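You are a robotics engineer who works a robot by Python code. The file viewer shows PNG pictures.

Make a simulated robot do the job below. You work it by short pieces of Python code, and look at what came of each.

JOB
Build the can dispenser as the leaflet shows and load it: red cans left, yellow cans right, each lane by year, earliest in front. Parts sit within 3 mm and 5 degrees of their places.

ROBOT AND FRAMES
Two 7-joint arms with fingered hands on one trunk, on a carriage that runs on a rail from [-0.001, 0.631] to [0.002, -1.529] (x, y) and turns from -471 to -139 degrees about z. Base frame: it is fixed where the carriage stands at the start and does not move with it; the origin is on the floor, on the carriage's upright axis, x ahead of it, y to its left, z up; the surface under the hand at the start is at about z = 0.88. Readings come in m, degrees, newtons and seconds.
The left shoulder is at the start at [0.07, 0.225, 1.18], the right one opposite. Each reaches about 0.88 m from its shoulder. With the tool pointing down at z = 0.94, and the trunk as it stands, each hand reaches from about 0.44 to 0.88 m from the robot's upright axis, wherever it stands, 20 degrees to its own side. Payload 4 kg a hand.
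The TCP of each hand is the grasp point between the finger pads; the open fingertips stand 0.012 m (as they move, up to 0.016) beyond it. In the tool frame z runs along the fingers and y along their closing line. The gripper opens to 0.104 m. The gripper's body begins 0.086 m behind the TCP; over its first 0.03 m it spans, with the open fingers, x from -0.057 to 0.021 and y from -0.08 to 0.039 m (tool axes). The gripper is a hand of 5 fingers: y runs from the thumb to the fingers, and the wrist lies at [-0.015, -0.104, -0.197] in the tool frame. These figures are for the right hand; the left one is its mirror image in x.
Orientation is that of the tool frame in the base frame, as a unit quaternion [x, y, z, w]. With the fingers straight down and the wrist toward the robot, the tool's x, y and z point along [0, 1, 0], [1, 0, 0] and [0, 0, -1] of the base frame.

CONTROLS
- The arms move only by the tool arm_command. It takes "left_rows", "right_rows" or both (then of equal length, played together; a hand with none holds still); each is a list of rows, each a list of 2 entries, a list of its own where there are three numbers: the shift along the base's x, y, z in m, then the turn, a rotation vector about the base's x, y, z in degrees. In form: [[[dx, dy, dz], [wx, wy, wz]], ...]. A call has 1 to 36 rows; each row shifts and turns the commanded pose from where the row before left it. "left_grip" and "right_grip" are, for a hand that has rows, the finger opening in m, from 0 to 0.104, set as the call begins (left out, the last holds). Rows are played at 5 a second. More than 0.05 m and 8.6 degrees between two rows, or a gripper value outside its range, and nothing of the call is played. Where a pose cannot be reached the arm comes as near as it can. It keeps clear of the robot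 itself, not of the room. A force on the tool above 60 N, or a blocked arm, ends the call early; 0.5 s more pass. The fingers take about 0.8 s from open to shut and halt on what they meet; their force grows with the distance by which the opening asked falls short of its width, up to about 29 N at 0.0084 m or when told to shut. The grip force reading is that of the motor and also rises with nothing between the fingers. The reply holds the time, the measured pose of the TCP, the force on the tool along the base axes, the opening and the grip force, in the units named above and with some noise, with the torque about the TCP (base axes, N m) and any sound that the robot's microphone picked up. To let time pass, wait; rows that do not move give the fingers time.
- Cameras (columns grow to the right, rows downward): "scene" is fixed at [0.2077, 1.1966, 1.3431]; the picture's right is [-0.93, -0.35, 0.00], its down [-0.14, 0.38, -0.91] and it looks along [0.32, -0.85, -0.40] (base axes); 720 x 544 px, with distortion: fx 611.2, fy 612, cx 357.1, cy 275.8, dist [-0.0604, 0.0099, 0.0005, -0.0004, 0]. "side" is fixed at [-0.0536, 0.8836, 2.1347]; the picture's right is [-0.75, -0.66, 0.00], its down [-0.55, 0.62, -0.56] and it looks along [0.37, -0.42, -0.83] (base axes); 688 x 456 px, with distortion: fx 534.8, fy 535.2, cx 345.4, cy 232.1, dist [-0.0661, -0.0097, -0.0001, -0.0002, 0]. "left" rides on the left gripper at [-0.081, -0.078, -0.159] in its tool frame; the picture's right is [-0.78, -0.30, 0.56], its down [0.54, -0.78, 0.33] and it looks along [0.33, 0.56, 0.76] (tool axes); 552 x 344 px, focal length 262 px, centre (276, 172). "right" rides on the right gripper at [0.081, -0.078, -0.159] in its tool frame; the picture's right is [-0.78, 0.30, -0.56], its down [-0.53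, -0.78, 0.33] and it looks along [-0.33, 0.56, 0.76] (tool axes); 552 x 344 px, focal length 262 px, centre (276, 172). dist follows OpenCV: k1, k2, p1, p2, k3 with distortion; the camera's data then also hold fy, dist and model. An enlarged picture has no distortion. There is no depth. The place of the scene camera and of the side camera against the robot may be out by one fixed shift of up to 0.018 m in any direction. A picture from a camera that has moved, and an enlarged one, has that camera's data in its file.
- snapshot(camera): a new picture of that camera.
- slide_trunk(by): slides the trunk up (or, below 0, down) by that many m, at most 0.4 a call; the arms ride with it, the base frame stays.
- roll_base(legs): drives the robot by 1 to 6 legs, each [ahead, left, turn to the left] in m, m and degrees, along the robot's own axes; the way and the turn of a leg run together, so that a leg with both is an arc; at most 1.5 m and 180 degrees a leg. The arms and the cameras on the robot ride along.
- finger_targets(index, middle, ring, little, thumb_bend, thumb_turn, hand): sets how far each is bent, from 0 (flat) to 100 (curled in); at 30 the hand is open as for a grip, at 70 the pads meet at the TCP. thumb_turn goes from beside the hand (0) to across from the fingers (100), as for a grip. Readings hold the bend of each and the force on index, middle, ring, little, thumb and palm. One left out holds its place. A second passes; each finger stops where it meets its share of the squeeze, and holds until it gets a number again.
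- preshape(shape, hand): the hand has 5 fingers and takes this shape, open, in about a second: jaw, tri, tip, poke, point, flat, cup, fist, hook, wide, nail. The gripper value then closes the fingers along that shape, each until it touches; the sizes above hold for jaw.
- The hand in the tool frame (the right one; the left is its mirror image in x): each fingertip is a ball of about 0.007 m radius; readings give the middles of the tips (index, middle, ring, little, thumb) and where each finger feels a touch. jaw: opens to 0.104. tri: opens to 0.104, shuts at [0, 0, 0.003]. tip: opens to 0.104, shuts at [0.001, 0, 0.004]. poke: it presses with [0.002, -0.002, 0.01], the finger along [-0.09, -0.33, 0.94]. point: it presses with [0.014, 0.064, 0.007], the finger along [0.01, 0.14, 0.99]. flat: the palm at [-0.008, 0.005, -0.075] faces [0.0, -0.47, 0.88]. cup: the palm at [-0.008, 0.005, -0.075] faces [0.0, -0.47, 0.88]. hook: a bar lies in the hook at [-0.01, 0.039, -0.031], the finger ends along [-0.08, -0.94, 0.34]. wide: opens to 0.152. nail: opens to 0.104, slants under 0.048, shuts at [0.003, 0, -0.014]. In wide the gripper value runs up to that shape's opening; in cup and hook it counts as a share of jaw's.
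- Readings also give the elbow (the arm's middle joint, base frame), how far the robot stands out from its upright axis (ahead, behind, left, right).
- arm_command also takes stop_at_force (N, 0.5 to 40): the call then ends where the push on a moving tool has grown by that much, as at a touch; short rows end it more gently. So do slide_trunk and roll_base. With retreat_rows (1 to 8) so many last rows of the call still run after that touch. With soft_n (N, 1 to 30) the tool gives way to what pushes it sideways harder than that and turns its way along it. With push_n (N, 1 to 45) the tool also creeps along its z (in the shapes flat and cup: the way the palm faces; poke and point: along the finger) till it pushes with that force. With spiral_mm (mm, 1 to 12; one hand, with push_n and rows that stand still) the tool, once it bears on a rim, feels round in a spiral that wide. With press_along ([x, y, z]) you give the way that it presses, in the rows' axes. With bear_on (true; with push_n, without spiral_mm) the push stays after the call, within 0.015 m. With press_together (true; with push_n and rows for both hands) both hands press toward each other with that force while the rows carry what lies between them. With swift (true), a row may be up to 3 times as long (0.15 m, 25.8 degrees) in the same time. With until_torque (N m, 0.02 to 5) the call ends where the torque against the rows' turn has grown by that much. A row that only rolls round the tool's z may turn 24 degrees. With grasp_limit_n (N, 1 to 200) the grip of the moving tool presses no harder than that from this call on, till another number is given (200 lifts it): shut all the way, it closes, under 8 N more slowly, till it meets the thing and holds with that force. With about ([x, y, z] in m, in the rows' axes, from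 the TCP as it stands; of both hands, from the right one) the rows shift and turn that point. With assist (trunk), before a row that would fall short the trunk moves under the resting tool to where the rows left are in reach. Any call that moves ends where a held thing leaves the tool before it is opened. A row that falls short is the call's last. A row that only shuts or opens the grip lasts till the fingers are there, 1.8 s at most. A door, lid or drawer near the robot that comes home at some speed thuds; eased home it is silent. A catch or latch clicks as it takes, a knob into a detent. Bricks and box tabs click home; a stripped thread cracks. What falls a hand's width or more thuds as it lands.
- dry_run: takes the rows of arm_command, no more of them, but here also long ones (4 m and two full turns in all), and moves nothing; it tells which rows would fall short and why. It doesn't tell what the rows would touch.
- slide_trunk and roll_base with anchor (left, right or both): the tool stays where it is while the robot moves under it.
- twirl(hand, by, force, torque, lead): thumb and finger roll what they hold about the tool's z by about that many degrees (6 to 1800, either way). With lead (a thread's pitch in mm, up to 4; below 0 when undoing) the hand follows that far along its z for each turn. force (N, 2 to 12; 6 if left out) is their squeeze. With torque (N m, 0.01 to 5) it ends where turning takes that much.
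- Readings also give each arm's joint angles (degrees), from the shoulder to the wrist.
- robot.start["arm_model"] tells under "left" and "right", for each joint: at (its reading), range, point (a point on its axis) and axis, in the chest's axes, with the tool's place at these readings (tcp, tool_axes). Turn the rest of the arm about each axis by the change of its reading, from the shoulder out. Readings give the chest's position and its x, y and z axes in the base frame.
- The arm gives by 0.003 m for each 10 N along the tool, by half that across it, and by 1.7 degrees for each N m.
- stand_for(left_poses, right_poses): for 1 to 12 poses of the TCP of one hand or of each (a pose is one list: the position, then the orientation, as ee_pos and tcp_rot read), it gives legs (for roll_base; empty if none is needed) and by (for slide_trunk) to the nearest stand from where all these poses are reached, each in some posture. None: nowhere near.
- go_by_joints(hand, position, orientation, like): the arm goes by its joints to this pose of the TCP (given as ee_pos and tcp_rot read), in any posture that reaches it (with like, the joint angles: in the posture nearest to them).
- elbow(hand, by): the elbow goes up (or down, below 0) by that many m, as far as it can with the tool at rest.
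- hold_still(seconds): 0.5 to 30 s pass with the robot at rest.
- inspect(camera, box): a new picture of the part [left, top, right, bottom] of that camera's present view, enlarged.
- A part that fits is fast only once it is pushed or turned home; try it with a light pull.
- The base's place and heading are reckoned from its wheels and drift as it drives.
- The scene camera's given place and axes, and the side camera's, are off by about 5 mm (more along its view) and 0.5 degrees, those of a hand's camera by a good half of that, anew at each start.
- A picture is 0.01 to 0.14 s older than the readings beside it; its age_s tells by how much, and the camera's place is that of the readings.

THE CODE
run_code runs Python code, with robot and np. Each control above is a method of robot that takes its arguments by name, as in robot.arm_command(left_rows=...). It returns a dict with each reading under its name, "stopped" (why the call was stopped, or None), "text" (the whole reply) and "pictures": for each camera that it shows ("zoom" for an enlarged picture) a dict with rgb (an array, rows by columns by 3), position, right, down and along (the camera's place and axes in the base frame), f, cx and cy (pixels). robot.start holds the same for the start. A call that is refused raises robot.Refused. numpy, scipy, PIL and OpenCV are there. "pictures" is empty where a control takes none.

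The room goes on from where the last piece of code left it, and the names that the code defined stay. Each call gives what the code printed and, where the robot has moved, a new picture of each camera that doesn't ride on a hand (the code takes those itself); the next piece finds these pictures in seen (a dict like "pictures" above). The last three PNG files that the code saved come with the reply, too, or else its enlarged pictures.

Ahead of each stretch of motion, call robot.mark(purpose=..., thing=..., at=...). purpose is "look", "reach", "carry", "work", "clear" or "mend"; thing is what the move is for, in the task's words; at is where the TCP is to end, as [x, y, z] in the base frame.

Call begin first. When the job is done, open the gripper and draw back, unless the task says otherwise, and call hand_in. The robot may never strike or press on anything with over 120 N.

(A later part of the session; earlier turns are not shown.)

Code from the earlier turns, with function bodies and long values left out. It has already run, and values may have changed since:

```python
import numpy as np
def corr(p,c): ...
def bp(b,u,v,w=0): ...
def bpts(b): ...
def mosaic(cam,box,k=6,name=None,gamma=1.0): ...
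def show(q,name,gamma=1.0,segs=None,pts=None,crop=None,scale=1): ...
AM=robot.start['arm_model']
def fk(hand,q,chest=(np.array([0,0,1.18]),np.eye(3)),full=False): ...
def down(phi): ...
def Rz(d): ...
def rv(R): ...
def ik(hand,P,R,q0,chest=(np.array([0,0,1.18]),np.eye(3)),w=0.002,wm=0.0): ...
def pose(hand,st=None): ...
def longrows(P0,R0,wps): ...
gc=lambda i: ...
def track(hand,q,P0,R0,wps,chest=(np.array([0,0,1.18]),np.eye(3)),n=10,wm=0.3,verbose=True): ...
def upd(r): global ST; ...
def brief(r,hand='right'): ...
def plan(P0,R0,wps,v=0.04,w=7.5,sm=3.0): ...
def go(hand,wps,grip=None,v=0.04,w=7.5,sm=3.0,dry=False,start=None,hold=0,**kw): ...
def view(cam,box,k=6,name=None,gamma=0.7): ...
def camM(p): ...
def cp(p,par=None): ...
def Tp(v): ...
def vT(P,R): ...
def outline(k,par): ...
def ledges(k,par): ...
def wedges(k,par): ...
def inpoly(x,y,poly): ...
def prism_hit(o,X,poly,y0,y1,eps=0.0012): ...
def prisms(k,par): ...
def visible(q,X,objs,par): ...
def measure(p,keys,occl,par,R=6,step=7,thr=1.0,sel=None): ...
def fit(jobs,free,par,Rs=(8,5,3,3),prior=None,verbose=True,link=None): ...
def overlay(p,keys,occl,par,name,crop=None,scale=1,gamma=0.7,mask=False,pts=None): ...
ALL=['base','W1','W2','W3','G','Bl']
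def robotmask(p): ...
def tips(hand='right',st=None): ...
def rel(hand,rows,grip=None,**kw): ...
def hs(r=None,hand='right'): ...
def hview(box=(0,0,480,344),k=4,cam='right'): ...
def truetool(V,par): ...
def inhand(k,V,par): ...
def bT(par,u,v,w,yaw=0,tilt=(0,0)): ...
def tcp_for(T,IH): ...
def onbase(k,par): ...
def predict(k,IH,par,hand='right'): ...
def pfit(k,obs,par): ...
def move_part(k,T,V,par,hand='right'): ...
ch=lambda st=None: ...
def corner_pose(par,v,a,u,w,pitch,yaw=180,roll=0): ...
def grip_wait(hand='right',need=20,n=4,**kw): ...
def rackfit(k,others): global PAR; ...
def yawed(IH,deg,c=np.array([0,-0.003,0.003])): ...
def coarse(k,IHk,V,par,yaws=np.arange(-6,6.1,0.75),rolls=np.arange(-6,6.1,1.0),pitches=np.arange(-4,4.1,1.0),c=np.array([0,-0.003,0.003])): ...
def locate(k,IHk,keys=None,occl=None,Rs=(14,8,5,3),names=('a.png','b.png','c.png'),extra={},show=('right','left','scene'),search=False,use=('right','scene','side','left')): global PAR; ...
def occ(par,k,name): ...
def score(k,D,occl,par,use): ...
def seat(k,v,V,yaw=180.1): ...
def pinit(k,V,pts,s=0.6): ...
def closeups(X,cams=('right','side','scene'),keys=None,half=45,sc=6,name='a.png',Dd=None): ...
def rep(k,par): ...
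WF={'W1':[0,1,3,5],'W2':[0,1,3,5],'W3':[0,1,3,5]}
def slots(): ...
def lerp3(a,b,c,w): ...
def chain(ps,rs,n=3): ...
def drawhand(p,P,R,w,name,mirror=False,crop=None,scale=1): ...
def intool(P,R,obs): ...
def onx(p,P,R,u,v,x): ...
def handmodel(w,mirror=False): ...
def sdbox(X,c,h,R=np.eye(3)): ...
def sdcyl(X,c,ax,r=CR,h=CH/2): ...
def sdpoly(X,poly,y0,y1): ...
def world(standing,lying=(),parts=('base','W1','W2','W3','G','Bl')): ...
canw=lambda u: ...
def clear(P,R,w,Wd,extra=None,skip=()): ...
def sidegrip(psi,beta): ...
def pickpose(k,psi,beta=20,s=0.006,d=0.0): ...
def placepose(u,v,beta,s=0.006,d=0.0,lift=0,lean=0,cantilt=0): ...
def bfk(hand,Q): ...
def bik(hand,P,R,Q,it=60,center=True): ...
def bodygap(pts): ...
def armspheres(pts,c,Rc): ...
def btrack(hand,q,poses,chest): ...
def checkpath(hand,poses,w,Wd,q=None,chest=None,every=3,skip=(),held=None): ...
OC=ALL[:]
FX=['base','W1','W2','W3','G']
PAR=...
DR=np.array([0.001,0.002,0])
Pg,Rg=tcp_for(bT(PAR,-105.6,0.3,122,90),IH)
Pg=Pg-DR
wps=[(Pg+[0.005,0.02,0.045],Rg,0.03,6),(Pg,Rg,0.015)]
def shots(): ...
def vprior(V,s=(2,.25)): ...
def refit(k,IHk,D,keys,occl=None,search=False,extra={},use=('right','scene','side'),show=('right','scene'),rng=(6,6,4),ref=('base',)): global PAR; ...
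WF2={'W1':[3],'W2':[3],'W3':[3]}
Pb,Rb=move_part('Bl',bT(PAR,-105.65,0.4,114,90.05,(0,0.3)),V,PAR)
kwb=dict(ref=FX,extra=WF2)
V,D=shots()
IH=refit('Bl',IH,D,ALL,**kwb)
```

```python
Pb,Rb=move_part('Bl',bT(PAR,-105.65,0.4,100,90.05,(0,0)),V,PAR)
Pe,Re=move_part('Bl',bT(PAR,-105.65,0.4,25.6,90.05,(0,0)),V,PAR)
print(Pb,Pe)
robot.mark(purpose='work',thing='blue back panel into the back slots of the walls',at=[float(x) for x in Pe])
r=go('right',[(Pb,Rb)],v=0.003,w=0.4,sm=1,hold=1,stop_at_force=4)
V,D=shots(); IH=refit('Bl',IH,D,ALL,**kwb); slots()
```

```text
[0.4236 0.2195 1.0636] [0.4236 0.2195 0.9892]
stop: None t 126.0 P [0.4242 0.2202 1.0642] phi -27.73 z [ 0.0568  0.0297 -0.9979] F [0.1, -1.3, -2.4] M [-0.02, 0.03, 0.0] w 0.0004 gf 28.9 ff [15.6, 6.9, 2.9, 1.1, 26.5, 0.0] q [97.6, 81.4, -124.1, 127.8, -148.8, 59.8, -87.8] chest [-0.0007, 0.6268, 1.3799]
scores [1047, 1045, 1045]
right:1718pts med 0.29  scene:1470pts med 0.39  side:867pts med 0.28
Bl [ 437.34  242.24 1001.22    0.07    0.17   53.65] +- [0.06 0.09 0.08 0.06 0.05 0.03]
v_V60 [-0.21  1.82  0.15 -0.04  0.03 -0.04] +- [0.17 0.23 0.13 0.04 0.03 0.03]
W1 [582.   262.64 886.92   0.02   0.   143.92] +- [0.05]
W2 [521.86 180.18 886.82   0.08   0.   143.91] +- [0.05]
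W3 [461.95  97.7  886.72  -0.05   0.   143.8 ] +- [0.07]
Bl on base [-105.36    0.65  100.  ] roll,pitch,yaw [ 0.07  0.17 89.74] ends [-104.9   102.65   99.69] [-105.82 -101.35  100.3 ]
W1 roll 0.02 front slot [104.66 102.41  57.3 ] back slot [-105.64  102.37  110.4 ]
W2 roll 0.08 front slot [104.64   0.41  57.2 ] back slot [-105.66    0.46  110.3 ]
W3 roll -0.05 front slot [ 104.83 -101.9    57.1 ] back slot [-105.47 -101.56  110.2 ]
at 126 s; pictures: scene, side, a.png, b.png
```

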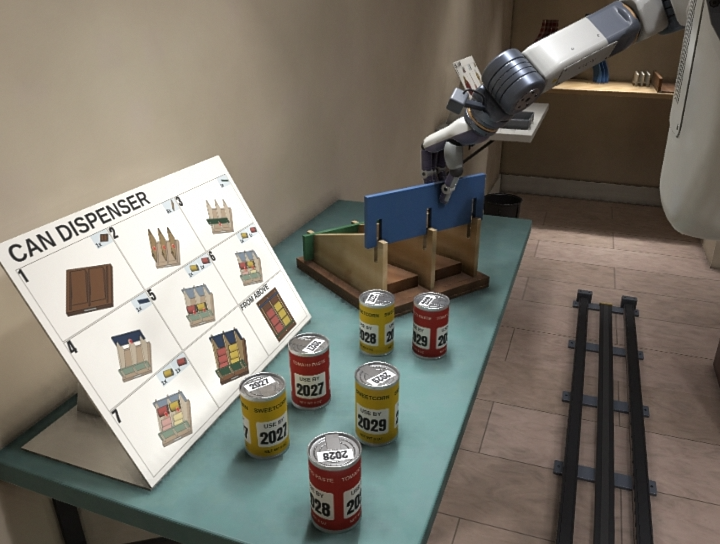

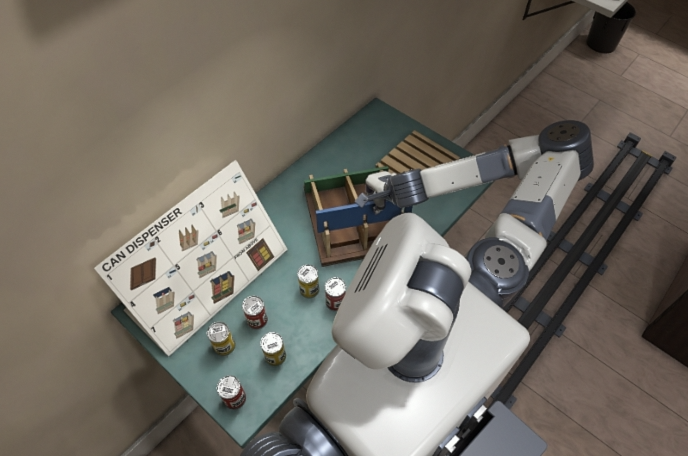

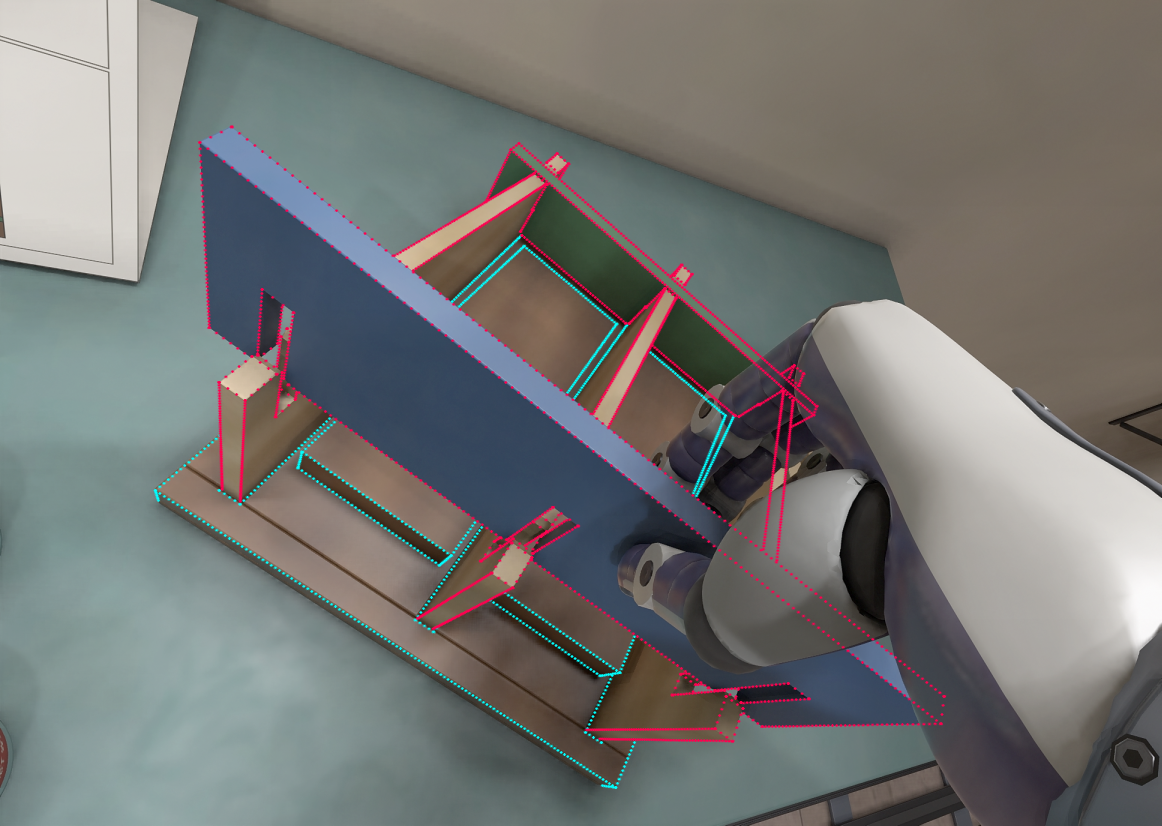

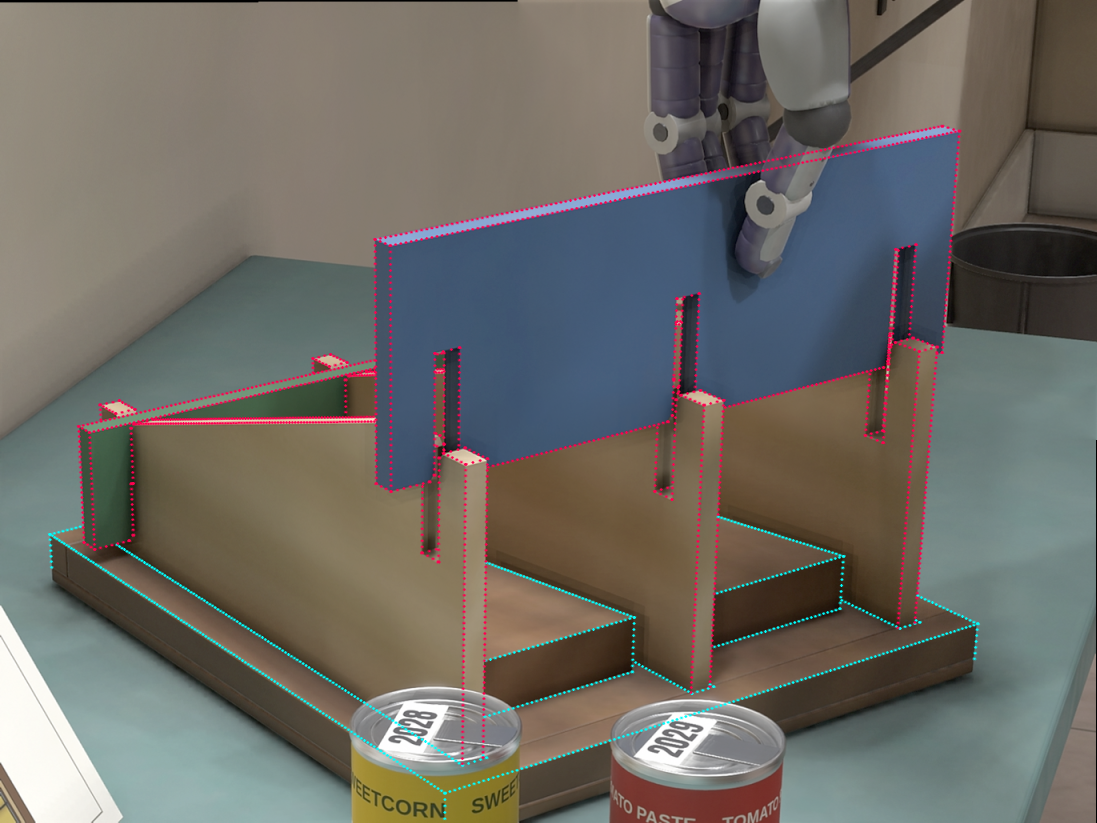

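```python
Pb,Rb=move_part('Bl',bT(PAR,-105.6,0.45,73,90.02,(0,0)),V,PAR)
print(Pb)
r=go('right',[(Pb,Rb)],v=0.005,w=0.4,sm=1,hold=1,stop_at_force=6)
V,D=shots(); IH=refit('Bl',IH,D,ALL,**kwb); slots()
```

```text
[0.4238 0.22   1.0371]
stop: None t 127.8 P [0.4228 0.2208 1.0357] phi -27.74 z [ 0.0619  0.0328 -0.9975] F [-0.2, -0.1, -1.5] M [0.01, 0.01, 0.0] w 0.0005 gf 29.2 ff [15.5, 6.5, 3.3, 1.2, 26.7, 0.0] q [93.3, 79.5, -125.2, 125.8, -154.4, 57.3, -82.8] chest [-0.0004, 0.6268, 1.3799]
scores [877, 876, 876]
right:1741pts med 0.29  scene:1295pts med 0.43  side:861pts med 0.26
Bl [436.53 242.9  973.77  -0.11  -0.13  53.15] +- [0.06 0.08 0.08 0.06 0.05 0.04]
v_V61 [-0.49  1.45 -0.16 -0.03  0.1   0.01] +- [0.16 0.21 0.13 0.04 0.03 0.03]
W1 [582.   262.64 886.92   0.01   0.   143.92] +- [0.04]
W2 [521.86 180.18 886.82   0.18   0.   143.91] +- [0.05]
W3 [461.95  97.7  886.72  -0.08   0.   143.8 ] +- [0.08]
Bl on base [-106.4     0.7    72.55] roll,pitch,yaw [-0.11 -0.13 89.25] ends [-105.06  102.7    72.79] [-107.74 -101.29   72.31]
W1 roll 0.01 front slot [104.66 102.39  57.3 ] back slot [-105.64  102.34  110.4 ]
W2 roll 0.18 front slot [104.64   0.54  57.2 ] back slot [-105.66    0.68  110.3 ]
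W3 roll -0.08 front slot [ 104.83 -101.94   57.1 ] back slot [-105.47 -101.64  110.2 ]
at 128 s; pictures: scene, side, a.png, b.png
```

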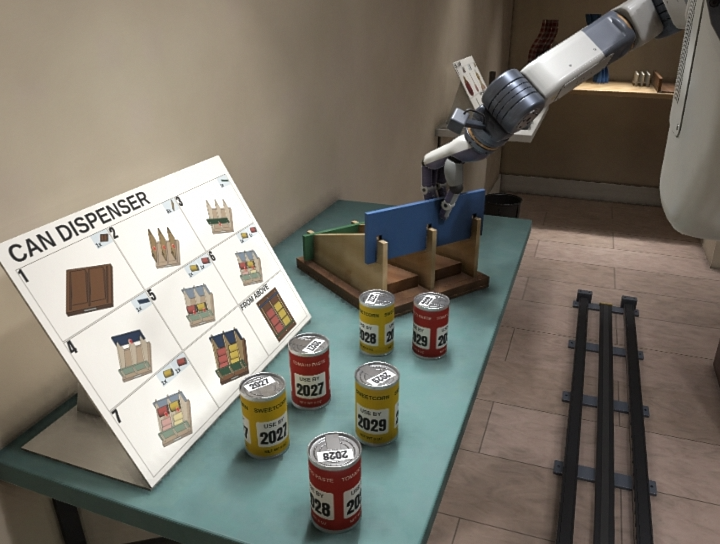

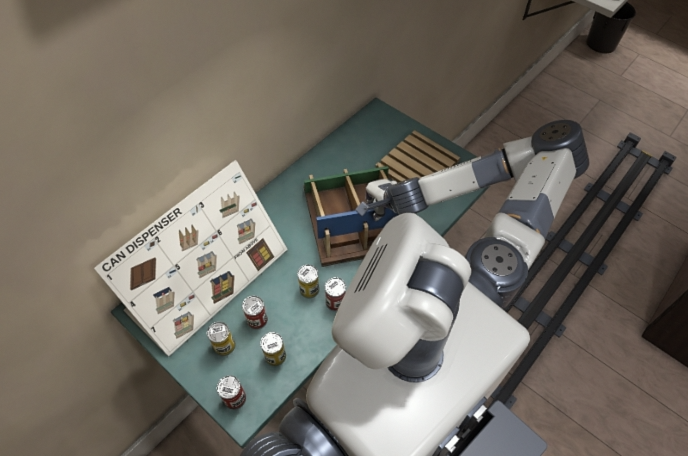

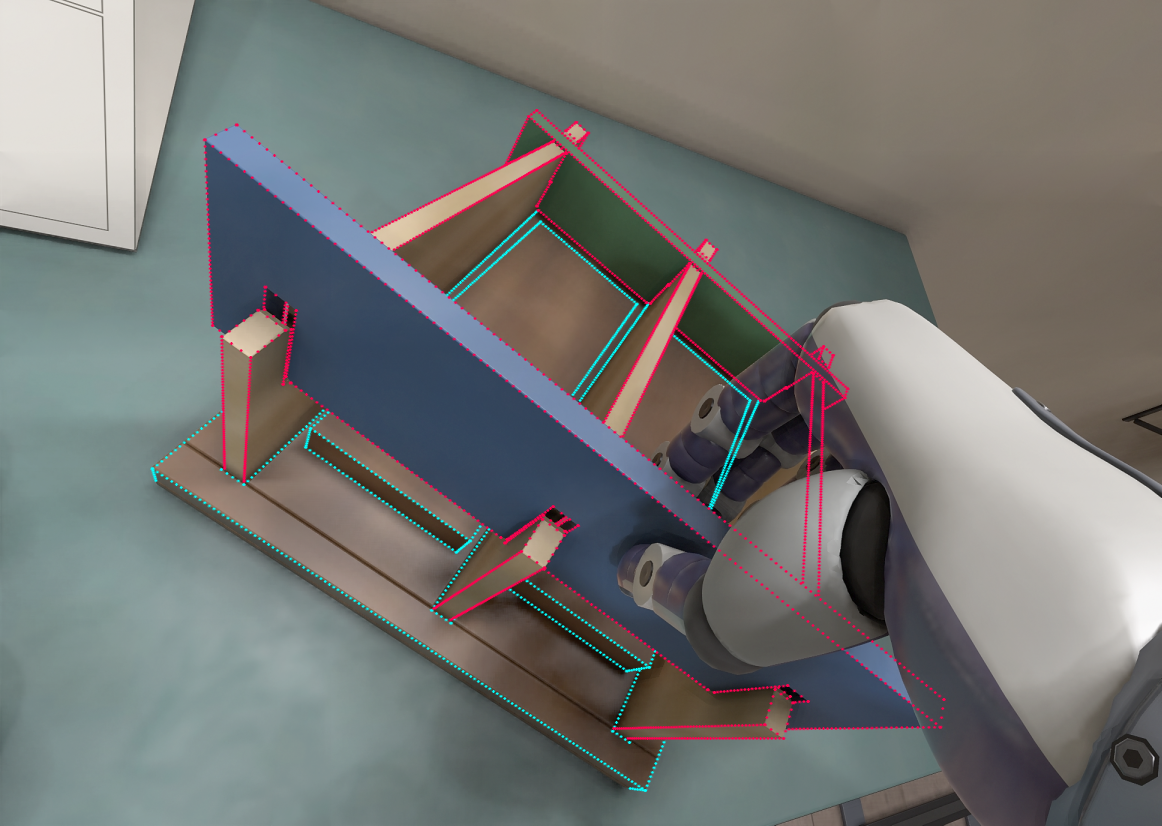

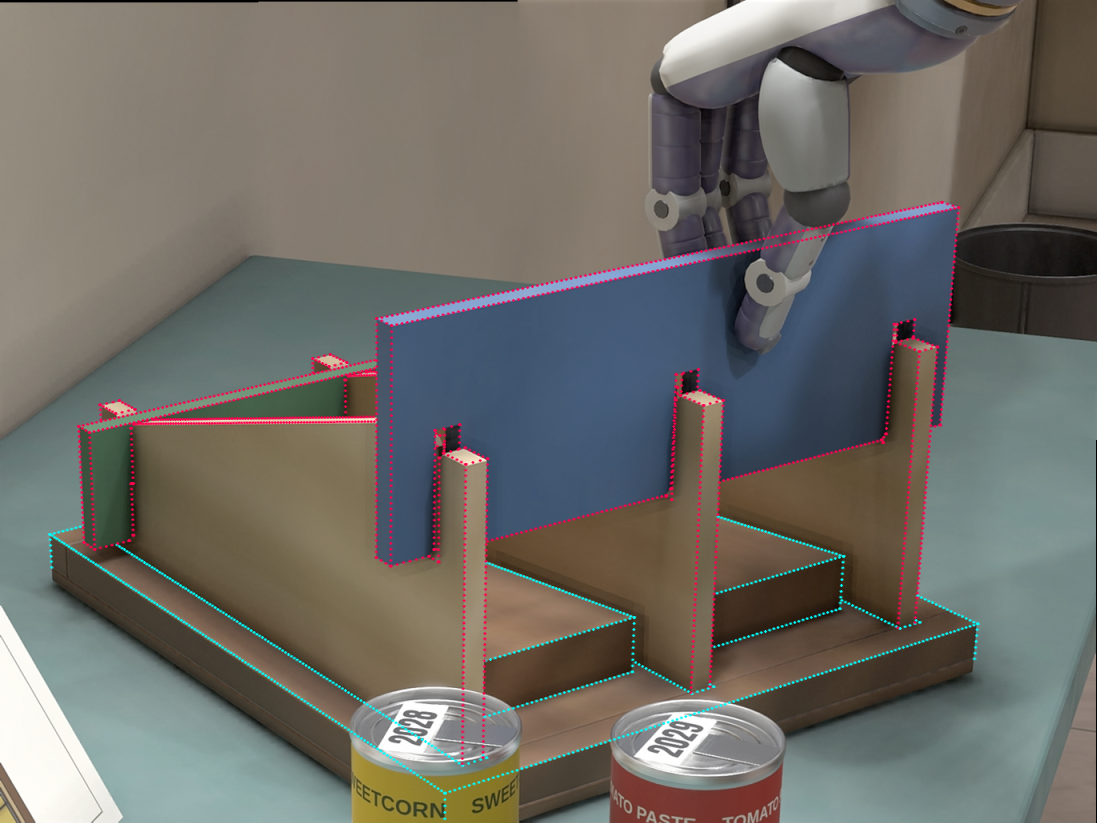

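```python
Pb,Rb=move_part('Bl',bT(PAR,-105.6,0.5,67.5,90.05,(0,0)),V,PAR)
print(Pb)
r=go('right',[(Pb,Rb)],v=0.002,w=0.4,sm=1,hold=2,stop_at_force=5)
V,D=shots(); IH=refit('Bl',IH,D,ALL,**kwb); slots()
```

```text
[0.4238 0.22   1.0307]
stop: None t 129.2 P [0.424  0.2194 1.0313] phi -26.66 z [ 0.0602  0.0395 -0.9974] F [-0.4, 0.0, -1.4] M [0.0, 0.01, -0.02] w 0.0005 gf 28.8 ff [15.8, 6.7, 3.6, 0.7, 26.6, 0.0] q [92.9, 79.6, -125.4, 124.8, -154.4, 55.4, -83.7] chest [-0.0006, 0.6268, 1.3799]
scores [948, 948, 948]
right:1734pts med 0.30  scene:1329pts med 0.40  side:868pts med 0.25
Bl [437.02 241.8  968.84   0.27  -0.49  54.16] +- [0.06 0.08 0.08 0.06 0.05 0.03]
v_V62 [ 1.24  1.7  -1.15 -0.08  0.03 -0.06] +- [0.16 0.22 0.13 0.04 0.03 0.03]
W1 [582.   262.64 886.92   0.03   0.   143.92] +- [0.04]
W2 [521.86 180.18 886.82   0.11   0.   143.91] +- [0.05]
W3 [461.95  97.7  886.72  -0.25   0.   143.8 ] +- [0.07]
Bl on base [-105.37    0.1    67.62] roll,pitch,yaw [ 0.27 -0.49 90.25] ends [-105.82  102.1    68.5 ] [-104.92 -101.89   66.74]
W1 roll 0.03 front slot [104.66 102.42  57.3 ] back slot [-105.64  102.39  110.4 ]
W2 roll 0.11 front slot [104.64   0.45  57.2 ] back slot [-105.66    0.52  110.3 ]
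W3 roll -0.25 front slot [ 104.83 -102.14   57.1 ] back slot [-105.47 -101.99  110.2 ]
at 129 s; pictures: scene, side, a.png, b.png
```

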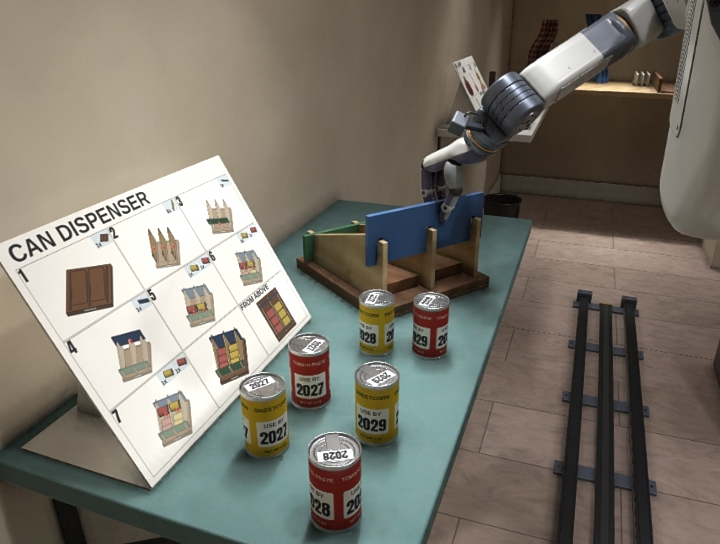

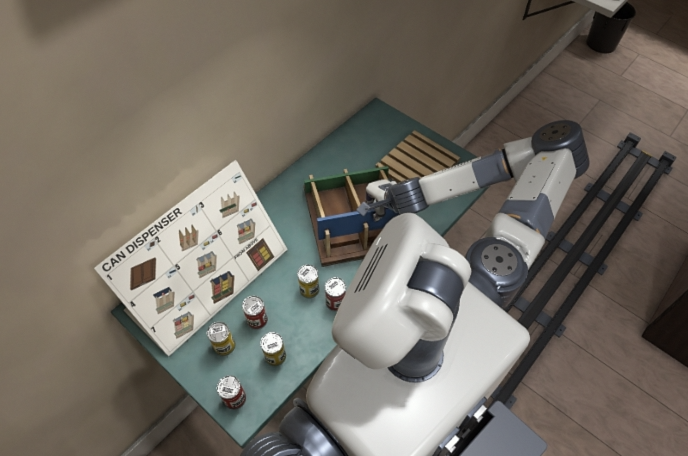

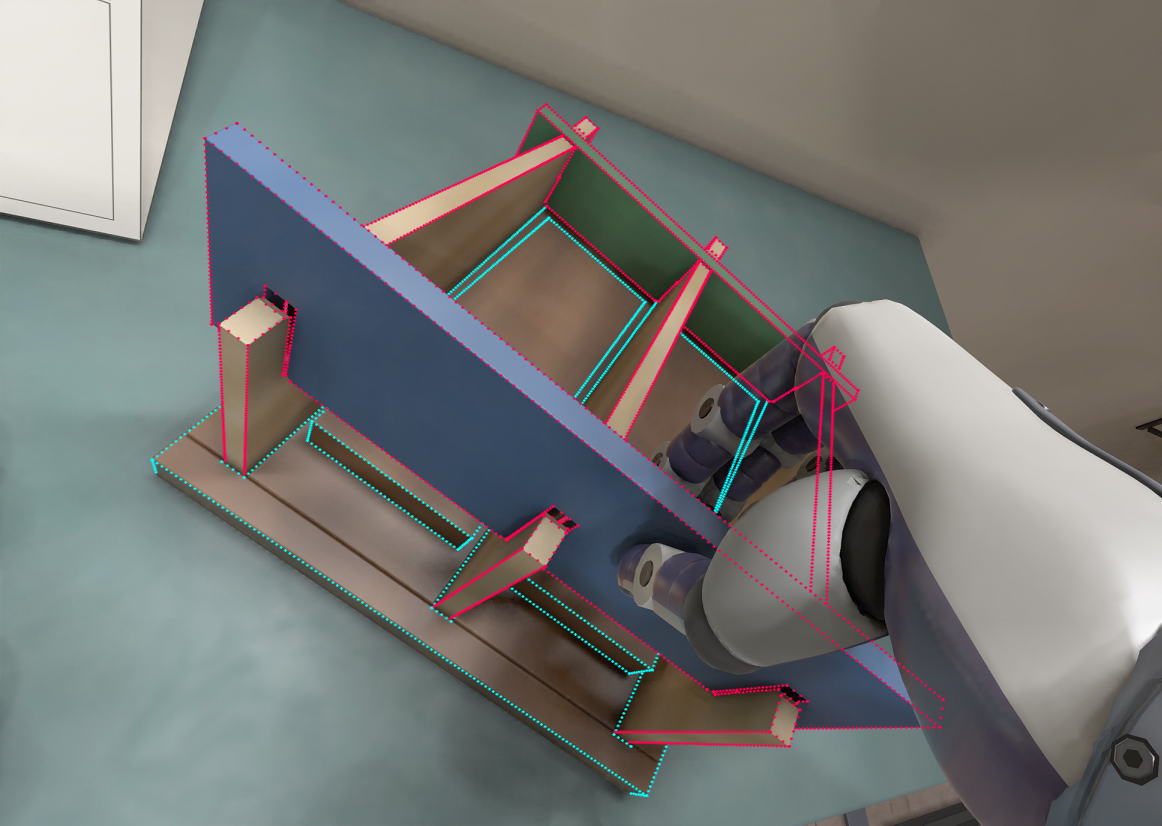

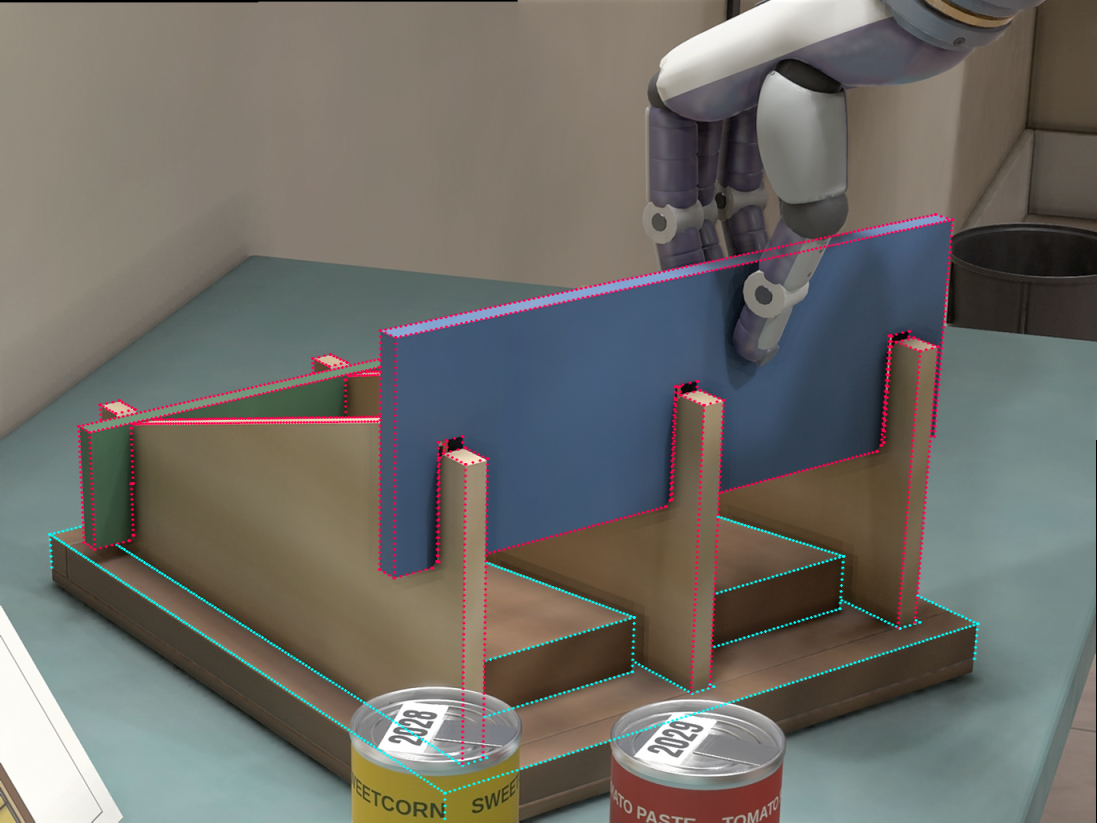

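```python
Pm,Rm=move_part('Bl',bT(PAR,-105.55,0.4,58,90.1,(0,-0.1)),V,PAR)
Pb,Rb=move_part('Bl',bT(PAR,-105.55,0.4,22,90.1,(0,-0.1)),V,PAR)
print(Pb)
r=go('right',[(Pm,Rm,0.003),(Pb,Rb,0.005)],v=0.005,w=0.4,sm=1,hold=1,stop_at_force=8)
V,D=shots(); IH=refit('Bl',IH,D,ALL,**kwb); slots()
```

```text
[0.424  0.2203 0.9859]
stop: None t 132.0 P [0.4237 0.2202 0.9884] phi -26.82 z [ 0.0621  0.0288 -0.9977] F [-1.9, -0.9, 4.1] M [-0.04, 0.01, -0.05] w 0.0006 gf 29.2 ff [16.3, 7.3, 3.5, 0.3, 27.4, 0.1] q [80.5, 75.5, -120.3, 120.1, -162.6, 53.9, -76.9] chest [-0.0013, 0.6269, 1.3834]
scores [840, 840, 840]
right:1751pts med 0.36  scene:1432pts med 0.47  side:882pts med 0.30
Bl [437.16 242.72 926.68   0.14   0.01  54.01] +- [0.07 0.08 0.09 0.06 0.06 0.04]
v_V63 [ 0.64  0.69  0.6  -0.05  0.09  0.03] +- [0.13 0.17 0.12 0.04 0.03 0.02]
W1 [582.   262.64 886.92   0.21   0.   143.92] +- [0.04]
W2 [521.86 180.18 886.82   0.34   0.   143.91] +- [0.05]
W3 [461.95  97.7  886.72   0.03   0.   143.8 ] +- [0.06]
Bl on base [-105.79    0.93   25.46] roll,pitch,yaw [ 0.14  0.01 90.11] ends [-105.98  102.93   25.43] [-105.6  -101.07   25.49]
W1 roll 0.21 front slot [104.66 102.64  57.3 ] back slot [-105.64  102.79  110.4 ]
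W2 roll 0.34 front slot [104.64   0.73  57.2 ] back slot [-105.66    1.02  110.3 ]
W3 roll 0.03 front slot [ 104.83 -101.8    57.1 ] back slot [-105.47 -101.4   110.2 ]
at 132 s; pictures: scene, side, a.png, b.png
```

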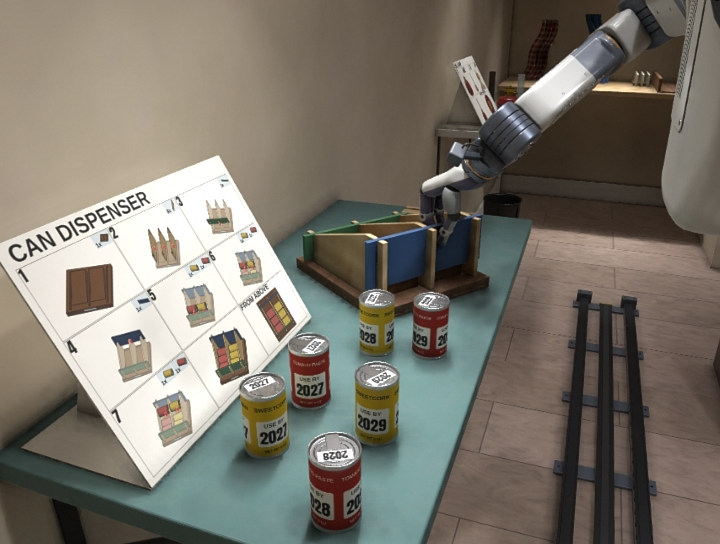

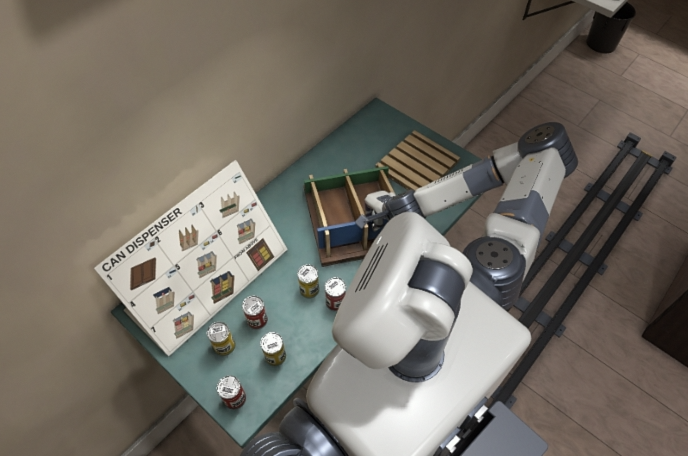

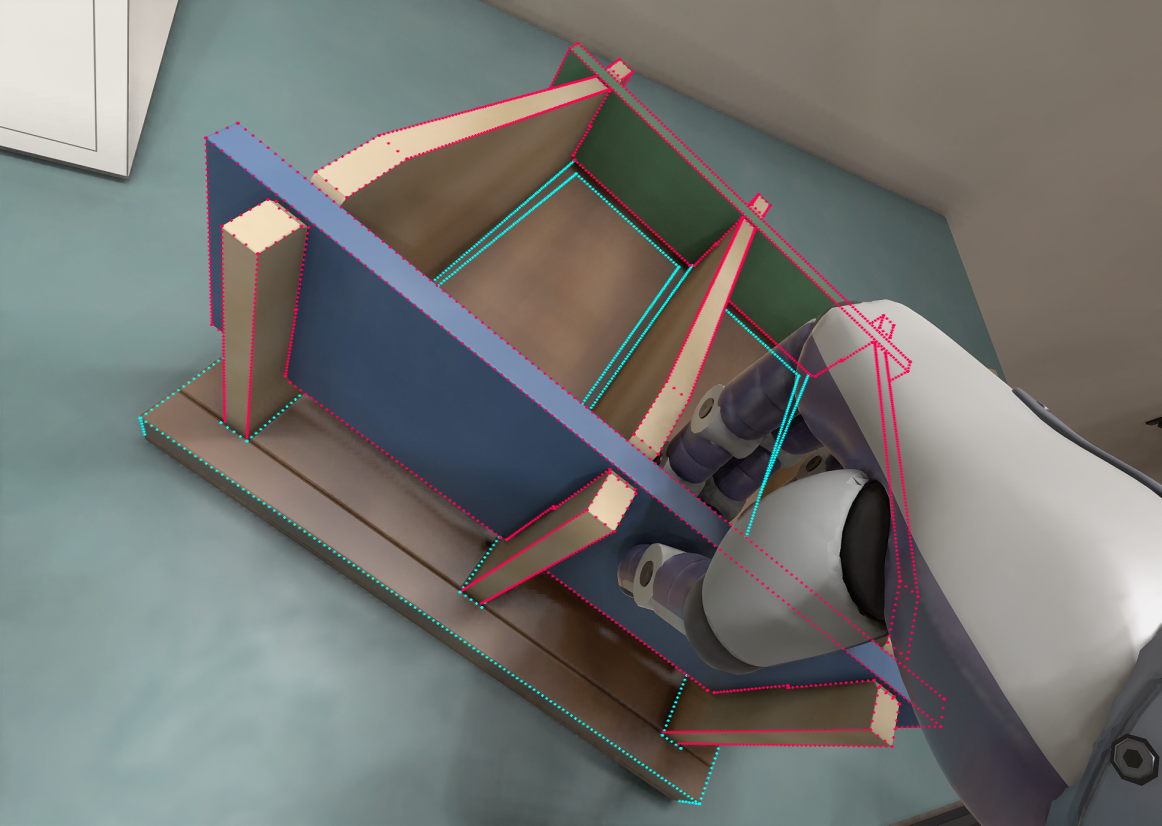

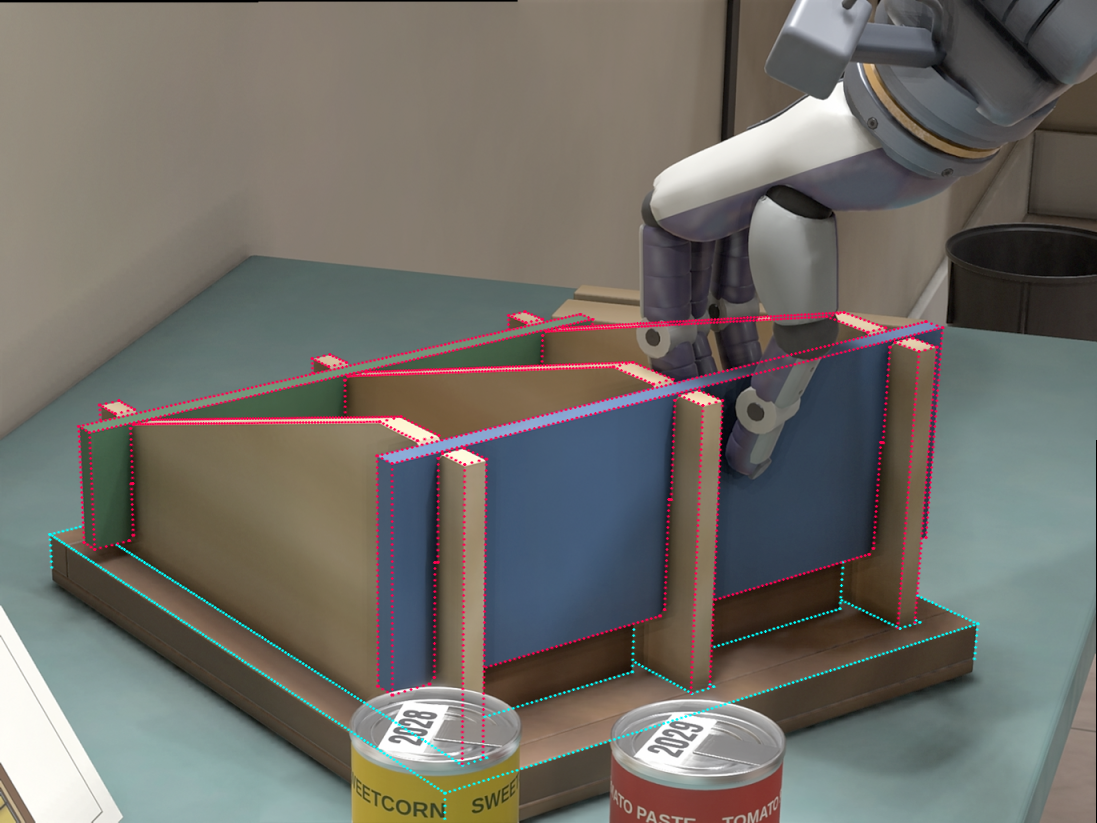

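```python
PAR['Blf']=np.array(PAR['Bl'])
print(np.array(AM['right']['range']))
P0,R0=pose('right')
ALLC=['R27','Y27','R28','Y28','R29','Y29']
Wd=world(ALLC)
for psi in (45,50,55):
  for beta in (18,20,22):
    Pp,Rp=pickpose('R27',psi,beta,0.005)
    print(psi,beta,clear(Pp,Rp,0.075,Wd,skip=('R27',))[:3])
Pp,Rp=pickpose('R27',50,20,0.005)
wps=[(P0+[0,0,0.085],R0,0.025),(Pp+[-0.0,0,0.13],Rp),(Pp,Rp,0.025)]
ps=plan(P0,R0,wps,0.04,7.5,3.0)
T=checkpath('right',ps,0.075,Wd,every=2,skip=('R27',))
go('right',wps,dry=True)
```

```text
[[ -66.  170.]
 [ -23.  147.]
 [-147.  147.]
 [   2.  144.]
 [-164.  164.]
 [-115.  115.]
 [-172.  172.]]
45 18 [(3.9, 'table', 'little'), (19.9, 'Y29', 'thumb'), (35.5, 'Y28', 'palm')]
45 20 [(4.9, 'table', 'little'), (19.9, 'Y29', 'thumb'), (35.2, 'Y28', 'palm')]
45 22 [(6.0, 'table', 'little'), (19.9, 'Y29', 'thumb'), (35.0, 'Y28', 'palm')]
50 18 [(3.9, 'table', 'little'), (23.0, 'Y29', 'thumb'), (30.5, 'Y28', 'palm')]
50 20 [(4.9, 'table', 'little'), (23.1, 'Y29', 'thumb'), (30.1, 'Y28', 'palm')]
50 22 [(6.0, 'table', 'little'), (23.1, 'Y29', 'thumb'), (29.8, 'Y28', 'palm')]
55 18 [(3.9, 'table', 'little'), (25.4, 'Y29', 'thumb'), (26.6, 'R29', 'wrist')]
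55 20 [(4.9, 'table', 'little'), (25.4, 'Y29', 'thumb'), (26.4, 'Y28', 'palm')]
55 22 [(6.0, 'table', 'little'), (25.5, 'Y29', 'thumb'), (26.1, 'Y28', 'palm')]
  0 [0.424 0.22  0.993] [  78.   77. -117.  121. -162.   54.  -79.] err 0.0 margin 2 elbow [0.11 0.06 1.35] (-1, 'W2', 'index')
  2 [0.424 0.22  1.023] [  77.   80. -110.  124. -157.   57.  -85.] err 0.0 margin 7 elbow [0.1  0.06 1.36] (9, 'W2', 'index')
  4 [0.427 0.234 1.061] [  78.   82. -105.  128. -151.   59.  -87.] err 0.0 margin 13 elbow [0.08 0.06 1.36] (42, 'W2', 'index')
  6 [0.438 0.291 1.07 ] [  74.   78. -101.  131. -156.   58.  -74.] err 0.0 margin 8 elbow [0.1  0.06 1.36] (48, 'W2', 'ring')
  8 [0.454 0.365 1.066] [  62.   71.  -95.  133. -164.   59.  -56.] err 32.6 margin 0 elbow [0.14 0.07 1.32] (38, 'Bl', 'ring')
  10 [0.469 0.44  1.063] [  42.   60.  -78.  132. -164.   63.  -46.] err 116.0 margin 0 elbow [0.15 0.1  1.25] (47, 'W1', 'little')
  12 [0.484 0.515 1.059] [  25.   46.  -65.  131. -164.   64.  -44.] err 204.9 margin 0 elbow [0.14 0.16 1.16] (67, 'Y28', 'little')
  14 [0.496 0.574 1.046] [   2.   24.  -43.  125. -164.   52.  -60.] err 243.4 margin 0 elbow [0.06 0.27 1.07] (66, 'Y28', 'little')
  16 [0.5   0.59  1.008] [ -18.  -19.   -9.  107. -162.   22. -143.] err 0.0 margin 2 elbow [-0.02  0.52  1.07] (41, 'Y28', 'palm')
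  18 [0.5  0.59 0.96] [ -17.  -16.   -9.   99. -154.   14. -147.] err 0.0 margin 7 elbow [-0.02  0.5   1.07] (25, 'Y29', 'thumb')
  20 [0.5  0.59 0.93] [ -15.  -12.  -11.   93. -150.    8. -149.] err 0.0 margin 11 elbow [-0.01  0.48  1.06] (9, 'table', 'little')
  21 [0.5   0.59  0.925] [ -15.  -12.  -11.   92. -149.    7. -149.] err 0.0 margin 11 elbow [-0.01  0.47  1.06] (5, 'table', 'little')
 worst (-1, 'W2', 'index', 0) min margin 0 max err 243.4 max step 72.0
22 rows: right hand would fall short: row 9, 10, 11, 12, 13, 14, 15, 16, 17, 18, 19, 20, 21 (row 9: joint 5 at its end (1 is at the shoulder); short by 0.005 m and 1.0 degrees; another posture of the arm reaches the last pose; with assist the robot looks for a place from which the rows are in reach)
at 132 s; pictures: scene, side
```

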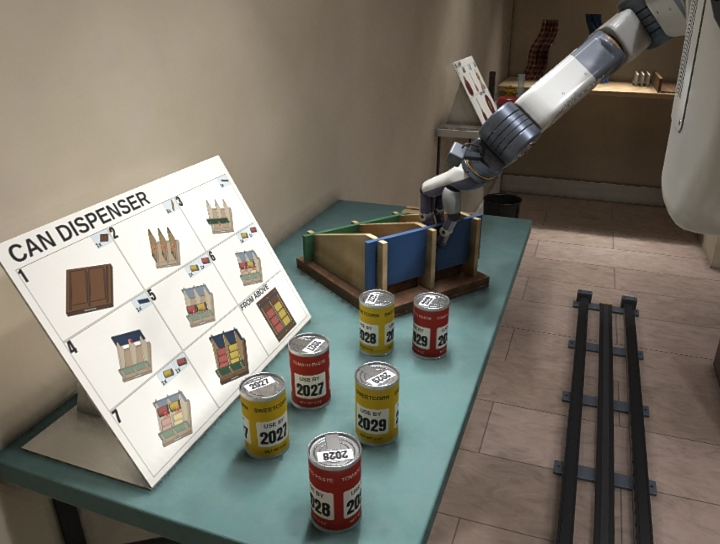

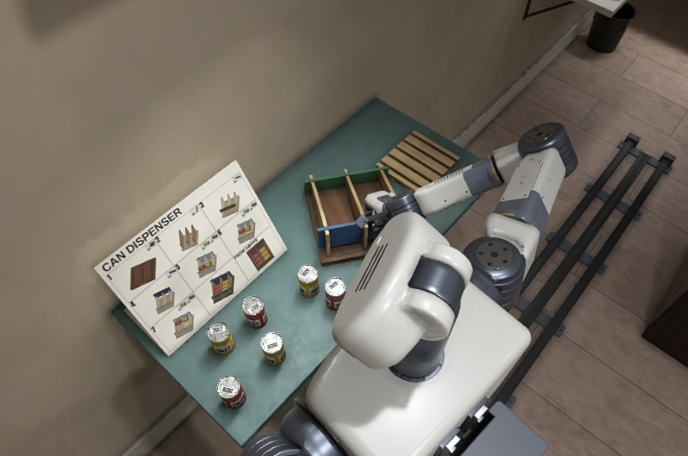

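```python
def sols(P,R,chest=None,n=300,seed=0,hand='right'):
    c,Rc=chest or ch();rg=np.array(AM[hand]['range']);rs=np.random.RandomState(seed)
    Q=rs.uniform(rg[:,0],rg[:,1],(n,7))
    Q,e,m,pts=bik(hand,np.tile(Rc.T@(P-c),(n,1)),np.tile(Rc.T@R,(n,1,1)),Q,it=70,center=False)
    ok=e<0.5;return Q[ok],m[ok],pts[ok]@Rc.T+c
def listsols(name,P,R,chest=None):
    Q,m,pts=sols(P,R,chest,500);print(name,P.round(3),len(Q))
    for sg in (-1,1):
        seen_=set()
        for i in np.argsort(Q[:,2]):
            if np.sign(Q[i,5])!=sg: continue
            key=(int(Q[i,2]//20),int(Q[i,0]//60))
            if key in seen_ or m[i]<3: continue
            seen_.add(key);print('   ',Q[i].round(0),'m',round(m[i]),'elbow',pts[i,3].round(2))
listsols('pick R27',*pickpose('R27',50,20,0.005))
listsols('place R1',*placepose(36,-51,20,0.005))
listsols('place Y1',*placepose(36,51,20,0.005))
listsols('place Y3',*placepose(-45,51,20,0.005,lift=13))
```

```text
pick R27 [0.5   0.59  0.926] 276
    [  64.   13. -140.   92.  -28.  -81. -146.] m 7 elbow [0.34 0.31 1.22]
    [  60.   17. -132.   92.  -33.  -77. -151.] m 15 elbow [0.32 0.29 1.21]
    [  50.   24. -117.   92.  -41.  -70. -161.] m 11 elbow [0.27 0.26 1.17]
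    [  7.  21. -56.  92. -62. -36. 166.] m 6 elbow [0.09 0.28 1.06]
    [ -6.  10. -35.  92. -63. -20. 149.] m 23 elbow [0.03 0.35 1.05]
    [-13.  -3. -20.  92. -34.  -8. 105.] m 20 elbow [-0.    0.43  1.05]
    [  66.   11. -143.   92.  154.   82.   37.] m 4 elbow [0.34 0.32 1.23]
    [  59.   18. -131.   92.  146.   77.   28.] m 16 elbow [0.31 0.28 1.2 ]
    [  51.   23. -119.   92.  139.   71.   20.] m 25 elbow [0.28 0.26 1.17]
    [ 37.  28. -99.  92. 131.  61.   9.] m 33 elbow [0.22 0.24 1.13]
    [ 21.  27. -77.  92. 124.  49.  -2.] m 40 elbow [0.15 0.25 1.09]
    [  2.  18. -49.  92. 117.  31. -19.] m 41 elbow [0.06 0.3  1.06]
    [ -0.  16. -45.  92. 116.  28. -21.] m 39 elbow [0.05 0.32 1.05]
    [ -4.  12. -39.  92. 117.  24. -27.] m 35 elbow [0.04 0.34 1.05]
    [-13.  -3. -20.  92. 146.   8. -75.] m 18 elbow [-0.    0.43  1.05]
place R1 [0.524 0.121 0.935] 315
    [  91.   43. -144.   82.   46.  -53.   98.] m 3 elbow [0.28 0.15 1.37]
    [  89.   46. -138.   82.   44.  -55.   95.] m 9 elbow [0.27 0.14 1.36]
    [  77.   52. -118.   82.   38.  -62.   86.] m 29 elbow [0.24 0.12 1.33]
    [ 64.  54. -97.  82.  31. -67.  78.] m 48 elbow [0.22 0.12 1.29]
    [ 56.  54. -85.  82.  28. -69.  73.] m 46 elbow [0.2  0.12 1.27]
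    [ 52.  54. -80.  82.  26. -70.  71.] m 45 elbow [0.2  0.12 1.26]
    [ 40.  51. -59.  82.  19. -74.  63.] m 41 elbow [0.18 0.13 1.22]
    [ 29.  45. -40.  82.  11. -76.  53.] m 39 elbow [0.16 0.15 1.17]
    [ 21.  34. -20.  82.  -1. -77.  39.] m 38 elbow [0.15 0.2  1.12]
    [ 18.  19.   1.  82. -15. -75.  22.] m 40 elbow [0.16 0.28 1.08]
    [ 22.   1.  22.  82. -30. -68.   4.] m 24 elbow [0.19 0.37 1.07]
    [ 29. -12.  41.  82. -41. -59. -11.] m 11 elbow [0.23 0.44 1.1 ]
    [ 79. -20. 121.  82. -53. -16. -70.] m 3 elbow [0.37 0.47 1.31]
    [  90.  -11.  140.   82.   -6.   -8. -133.] m 7 elbow [0.39 0.42 1.37]
    [  91.   44. -143.   82. -134.   53.  -83.] m 4 elbow [0.28 0.15 1.37]
    [  89.   45. -139.   82. -136.   55.  -85.] m 8 elbow [0.27 0.14 1.36]
    [  77.   52. -117.   82. -143.   62.  -94.] m 21 elbow [0.24 0.12 1.32]
    [  65.   54.  -98.   82. -148.   67. -102.] m 16 elbow [0.22 0.12 1.29]
    [  58.   54.  -88.   82. -151.   69. -106.] m 13 elbow [0.21 0.12 1.27]
    [  52.   54.  -80.   82. -154.   70. -109.] m 10 elbow [0.2  0.12 1.26]
    [  19.   10.   11.   82.  157.   72. -167.] m 5 elbow [0.17 0.32 1.07]
    [ 30. -13.  43.  82. 138.  58. 168.] m 4 elbow [0.23 0.44 1.1 ]
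    [ 80. -19. 123.  82. 128.  15. 108.] m 4 elbow [0.38 0.46 1.32]
place Y1 [0.584 0.204 0.935] 266
    [  89.   29. -141.   73.   56.  -56.   96.] m 6 elbow [0.34 0.21 1.36]
    [  88.   30. -139.   73.   55.  -57.   96.] m 8 elbow [0.33 0.21 1.36]
    [  78.   37. -118.   73.   44.  -66.   87.] m 29 elbow [0.3  0.18 1.31]
    [  68.   40. -100.   73.   35.  -72.   80.] m 43 elbow [0.28 0.17 1.28]
    [ 57.  40. -81.  73.  26. -76.  72.] m 39 elbow [0.26 0.18 1.24]
    [ 56.  40. -79.  73.  25. -76.  71.] m 39 elbow [0.26 0.18 1.23]
    [ 44.  36. -58.  73.  14. -80.  61.] m 35 elbow [0.24 0.19 1.19]
    [ 36.  30. -40.  73.   2. -81.  51.] m 34 elbow [0.22 0.22 1.15]
    [ 29.  19. -20.  73. -13. -80.  38.] m 35 elbow [0.21 0.28 1.11]
    [ 27.   5.   1.  73. -29. -75.  23.] m 28 elbow [0.22 0.35 1.09]
    [ 30. -11.  24.  73. -46. -64.   9.] m 12 elbow [0.24 0.44 1.1 ]
    [ 89. -18. 142.  73. 155.  -6.  71.] m 5 elbow [0.38 0.46 1.36]
    [  90.   28. -144.   73. -122.   55.  -82.] m 3 elbow [0.34 0.22 1.37]
    [  86.   32. -134.   73. -128.   59.  -86.] m 13 elbow [0.33 0.2  1.35]
    [  73.   39. -109.   73. -140.   69.  -97.] m 24 elbow [0.29 0.18 1.3 ]
    [  68.   40.  -99.   73. -145.   72. -100.] m 19 elbow [0.28 0.17 1.28]
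    [  60.   40.  -86.   73. -151.   75. -106.] m 13 elbow [0.27 0.17 1.25]
    [  55.   39.  -78.   73. -155.   77. -109.] m 9 elbow [0.26 0.18 1.23]
    [  27.   12.  -10.   73.  159.   78. -149.] m 5 elbow [0.21 0.31 1.1 ]
    [  27.    4.    2.   73.  150.   74. -157.] m 14 elbow [0.22 0.36 1.09]
    [  88.  -20.  139.   73.   -2.    6. -129.] m 3 elbow [0.38 0.47 1.36]
    [  89.  -19.  140.   73.  -10.    6. -122.] m 4 elbow [0.38 0.47 1.36]
place Y3 [0.519 0.251 0.957] 228
    [  95.   31. -144.   94.   51.  -66.  110.] m 3 elbow [0.33 0.2  1.4 ]
    [  92.   35. -137.   94.   48.  -70.  106.] m 10 elbow [0.32 0.19 1.38]
    [  80.   42. -119.   94.   40.  -78.   97.] m 28 elbow [0.29 0.16 1.33]
    [ 67.  45. -99.  94.  32. -84.  89.] m 31 elbow [0.26 0.15 1.28]
    [ 58.  45. -87.  94.  27. -87.  83.] m 28 elbow [0.24 0.15 1.25]
    [ 53.  45. -79.  94.  23. -89.  79.] m 26 elbow [0.23 0.15 1.23]
    [ 40.  41. -60.  94.  13. -93.  69.] m 22 elbow [0.21 0.17 1.18]
    [ 27.  33. -39.  94.   0. -94.  55.] m 21 elbow [0.18 0.21 1.13]
    [ 18.  16. -15.  94. -19. -91.  35.] m 24 elbow [0.16 0.3  1.08]
    [ 15.  -0.   1.  94. -33. -83.  19.] m 23 elbow [0.16 0.39 1.06]
    [ 20. -20.  22.  94. -48. -69.   3.] m 3 elbow [0.18 0.49 1.09]
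    [  95.   31. -144.   94. -129.   66.  -70.] m 3 elbow [0.33 0.21 1.4 ]
    [  93.   34. -138.   94. -131.   69.  -73.] m 9 elbow [0.32 0.19 1.38]
    [  78.   43. -115.   94. -141.   79.  -84.] m 23 elbow [0.28 0.16 1.32]
    [  66.   45.  -98.   94. -148.   84.  -92.] m 16 elbow [0.26 0.15 1.28]
    [  59.   46.  -88.   94. -153.   87.  -97.] m 11 elbow [0.24 0.15 1.25]
    [  52.   45.  -78.   94. -157.   89. -101.] m 7 elbow [0.23 0.15 1.23]
    [  16.   11.  -10.   94.  156.   89. -150.] m 8 elbow [0.16 0.33 1.07]
    [  15.   -0.    1.   94.  147.   83. -160.] m 12 elbow [0.16 0.39 1.06]
at 132 s; pictures: none, as the robot has not moved
```

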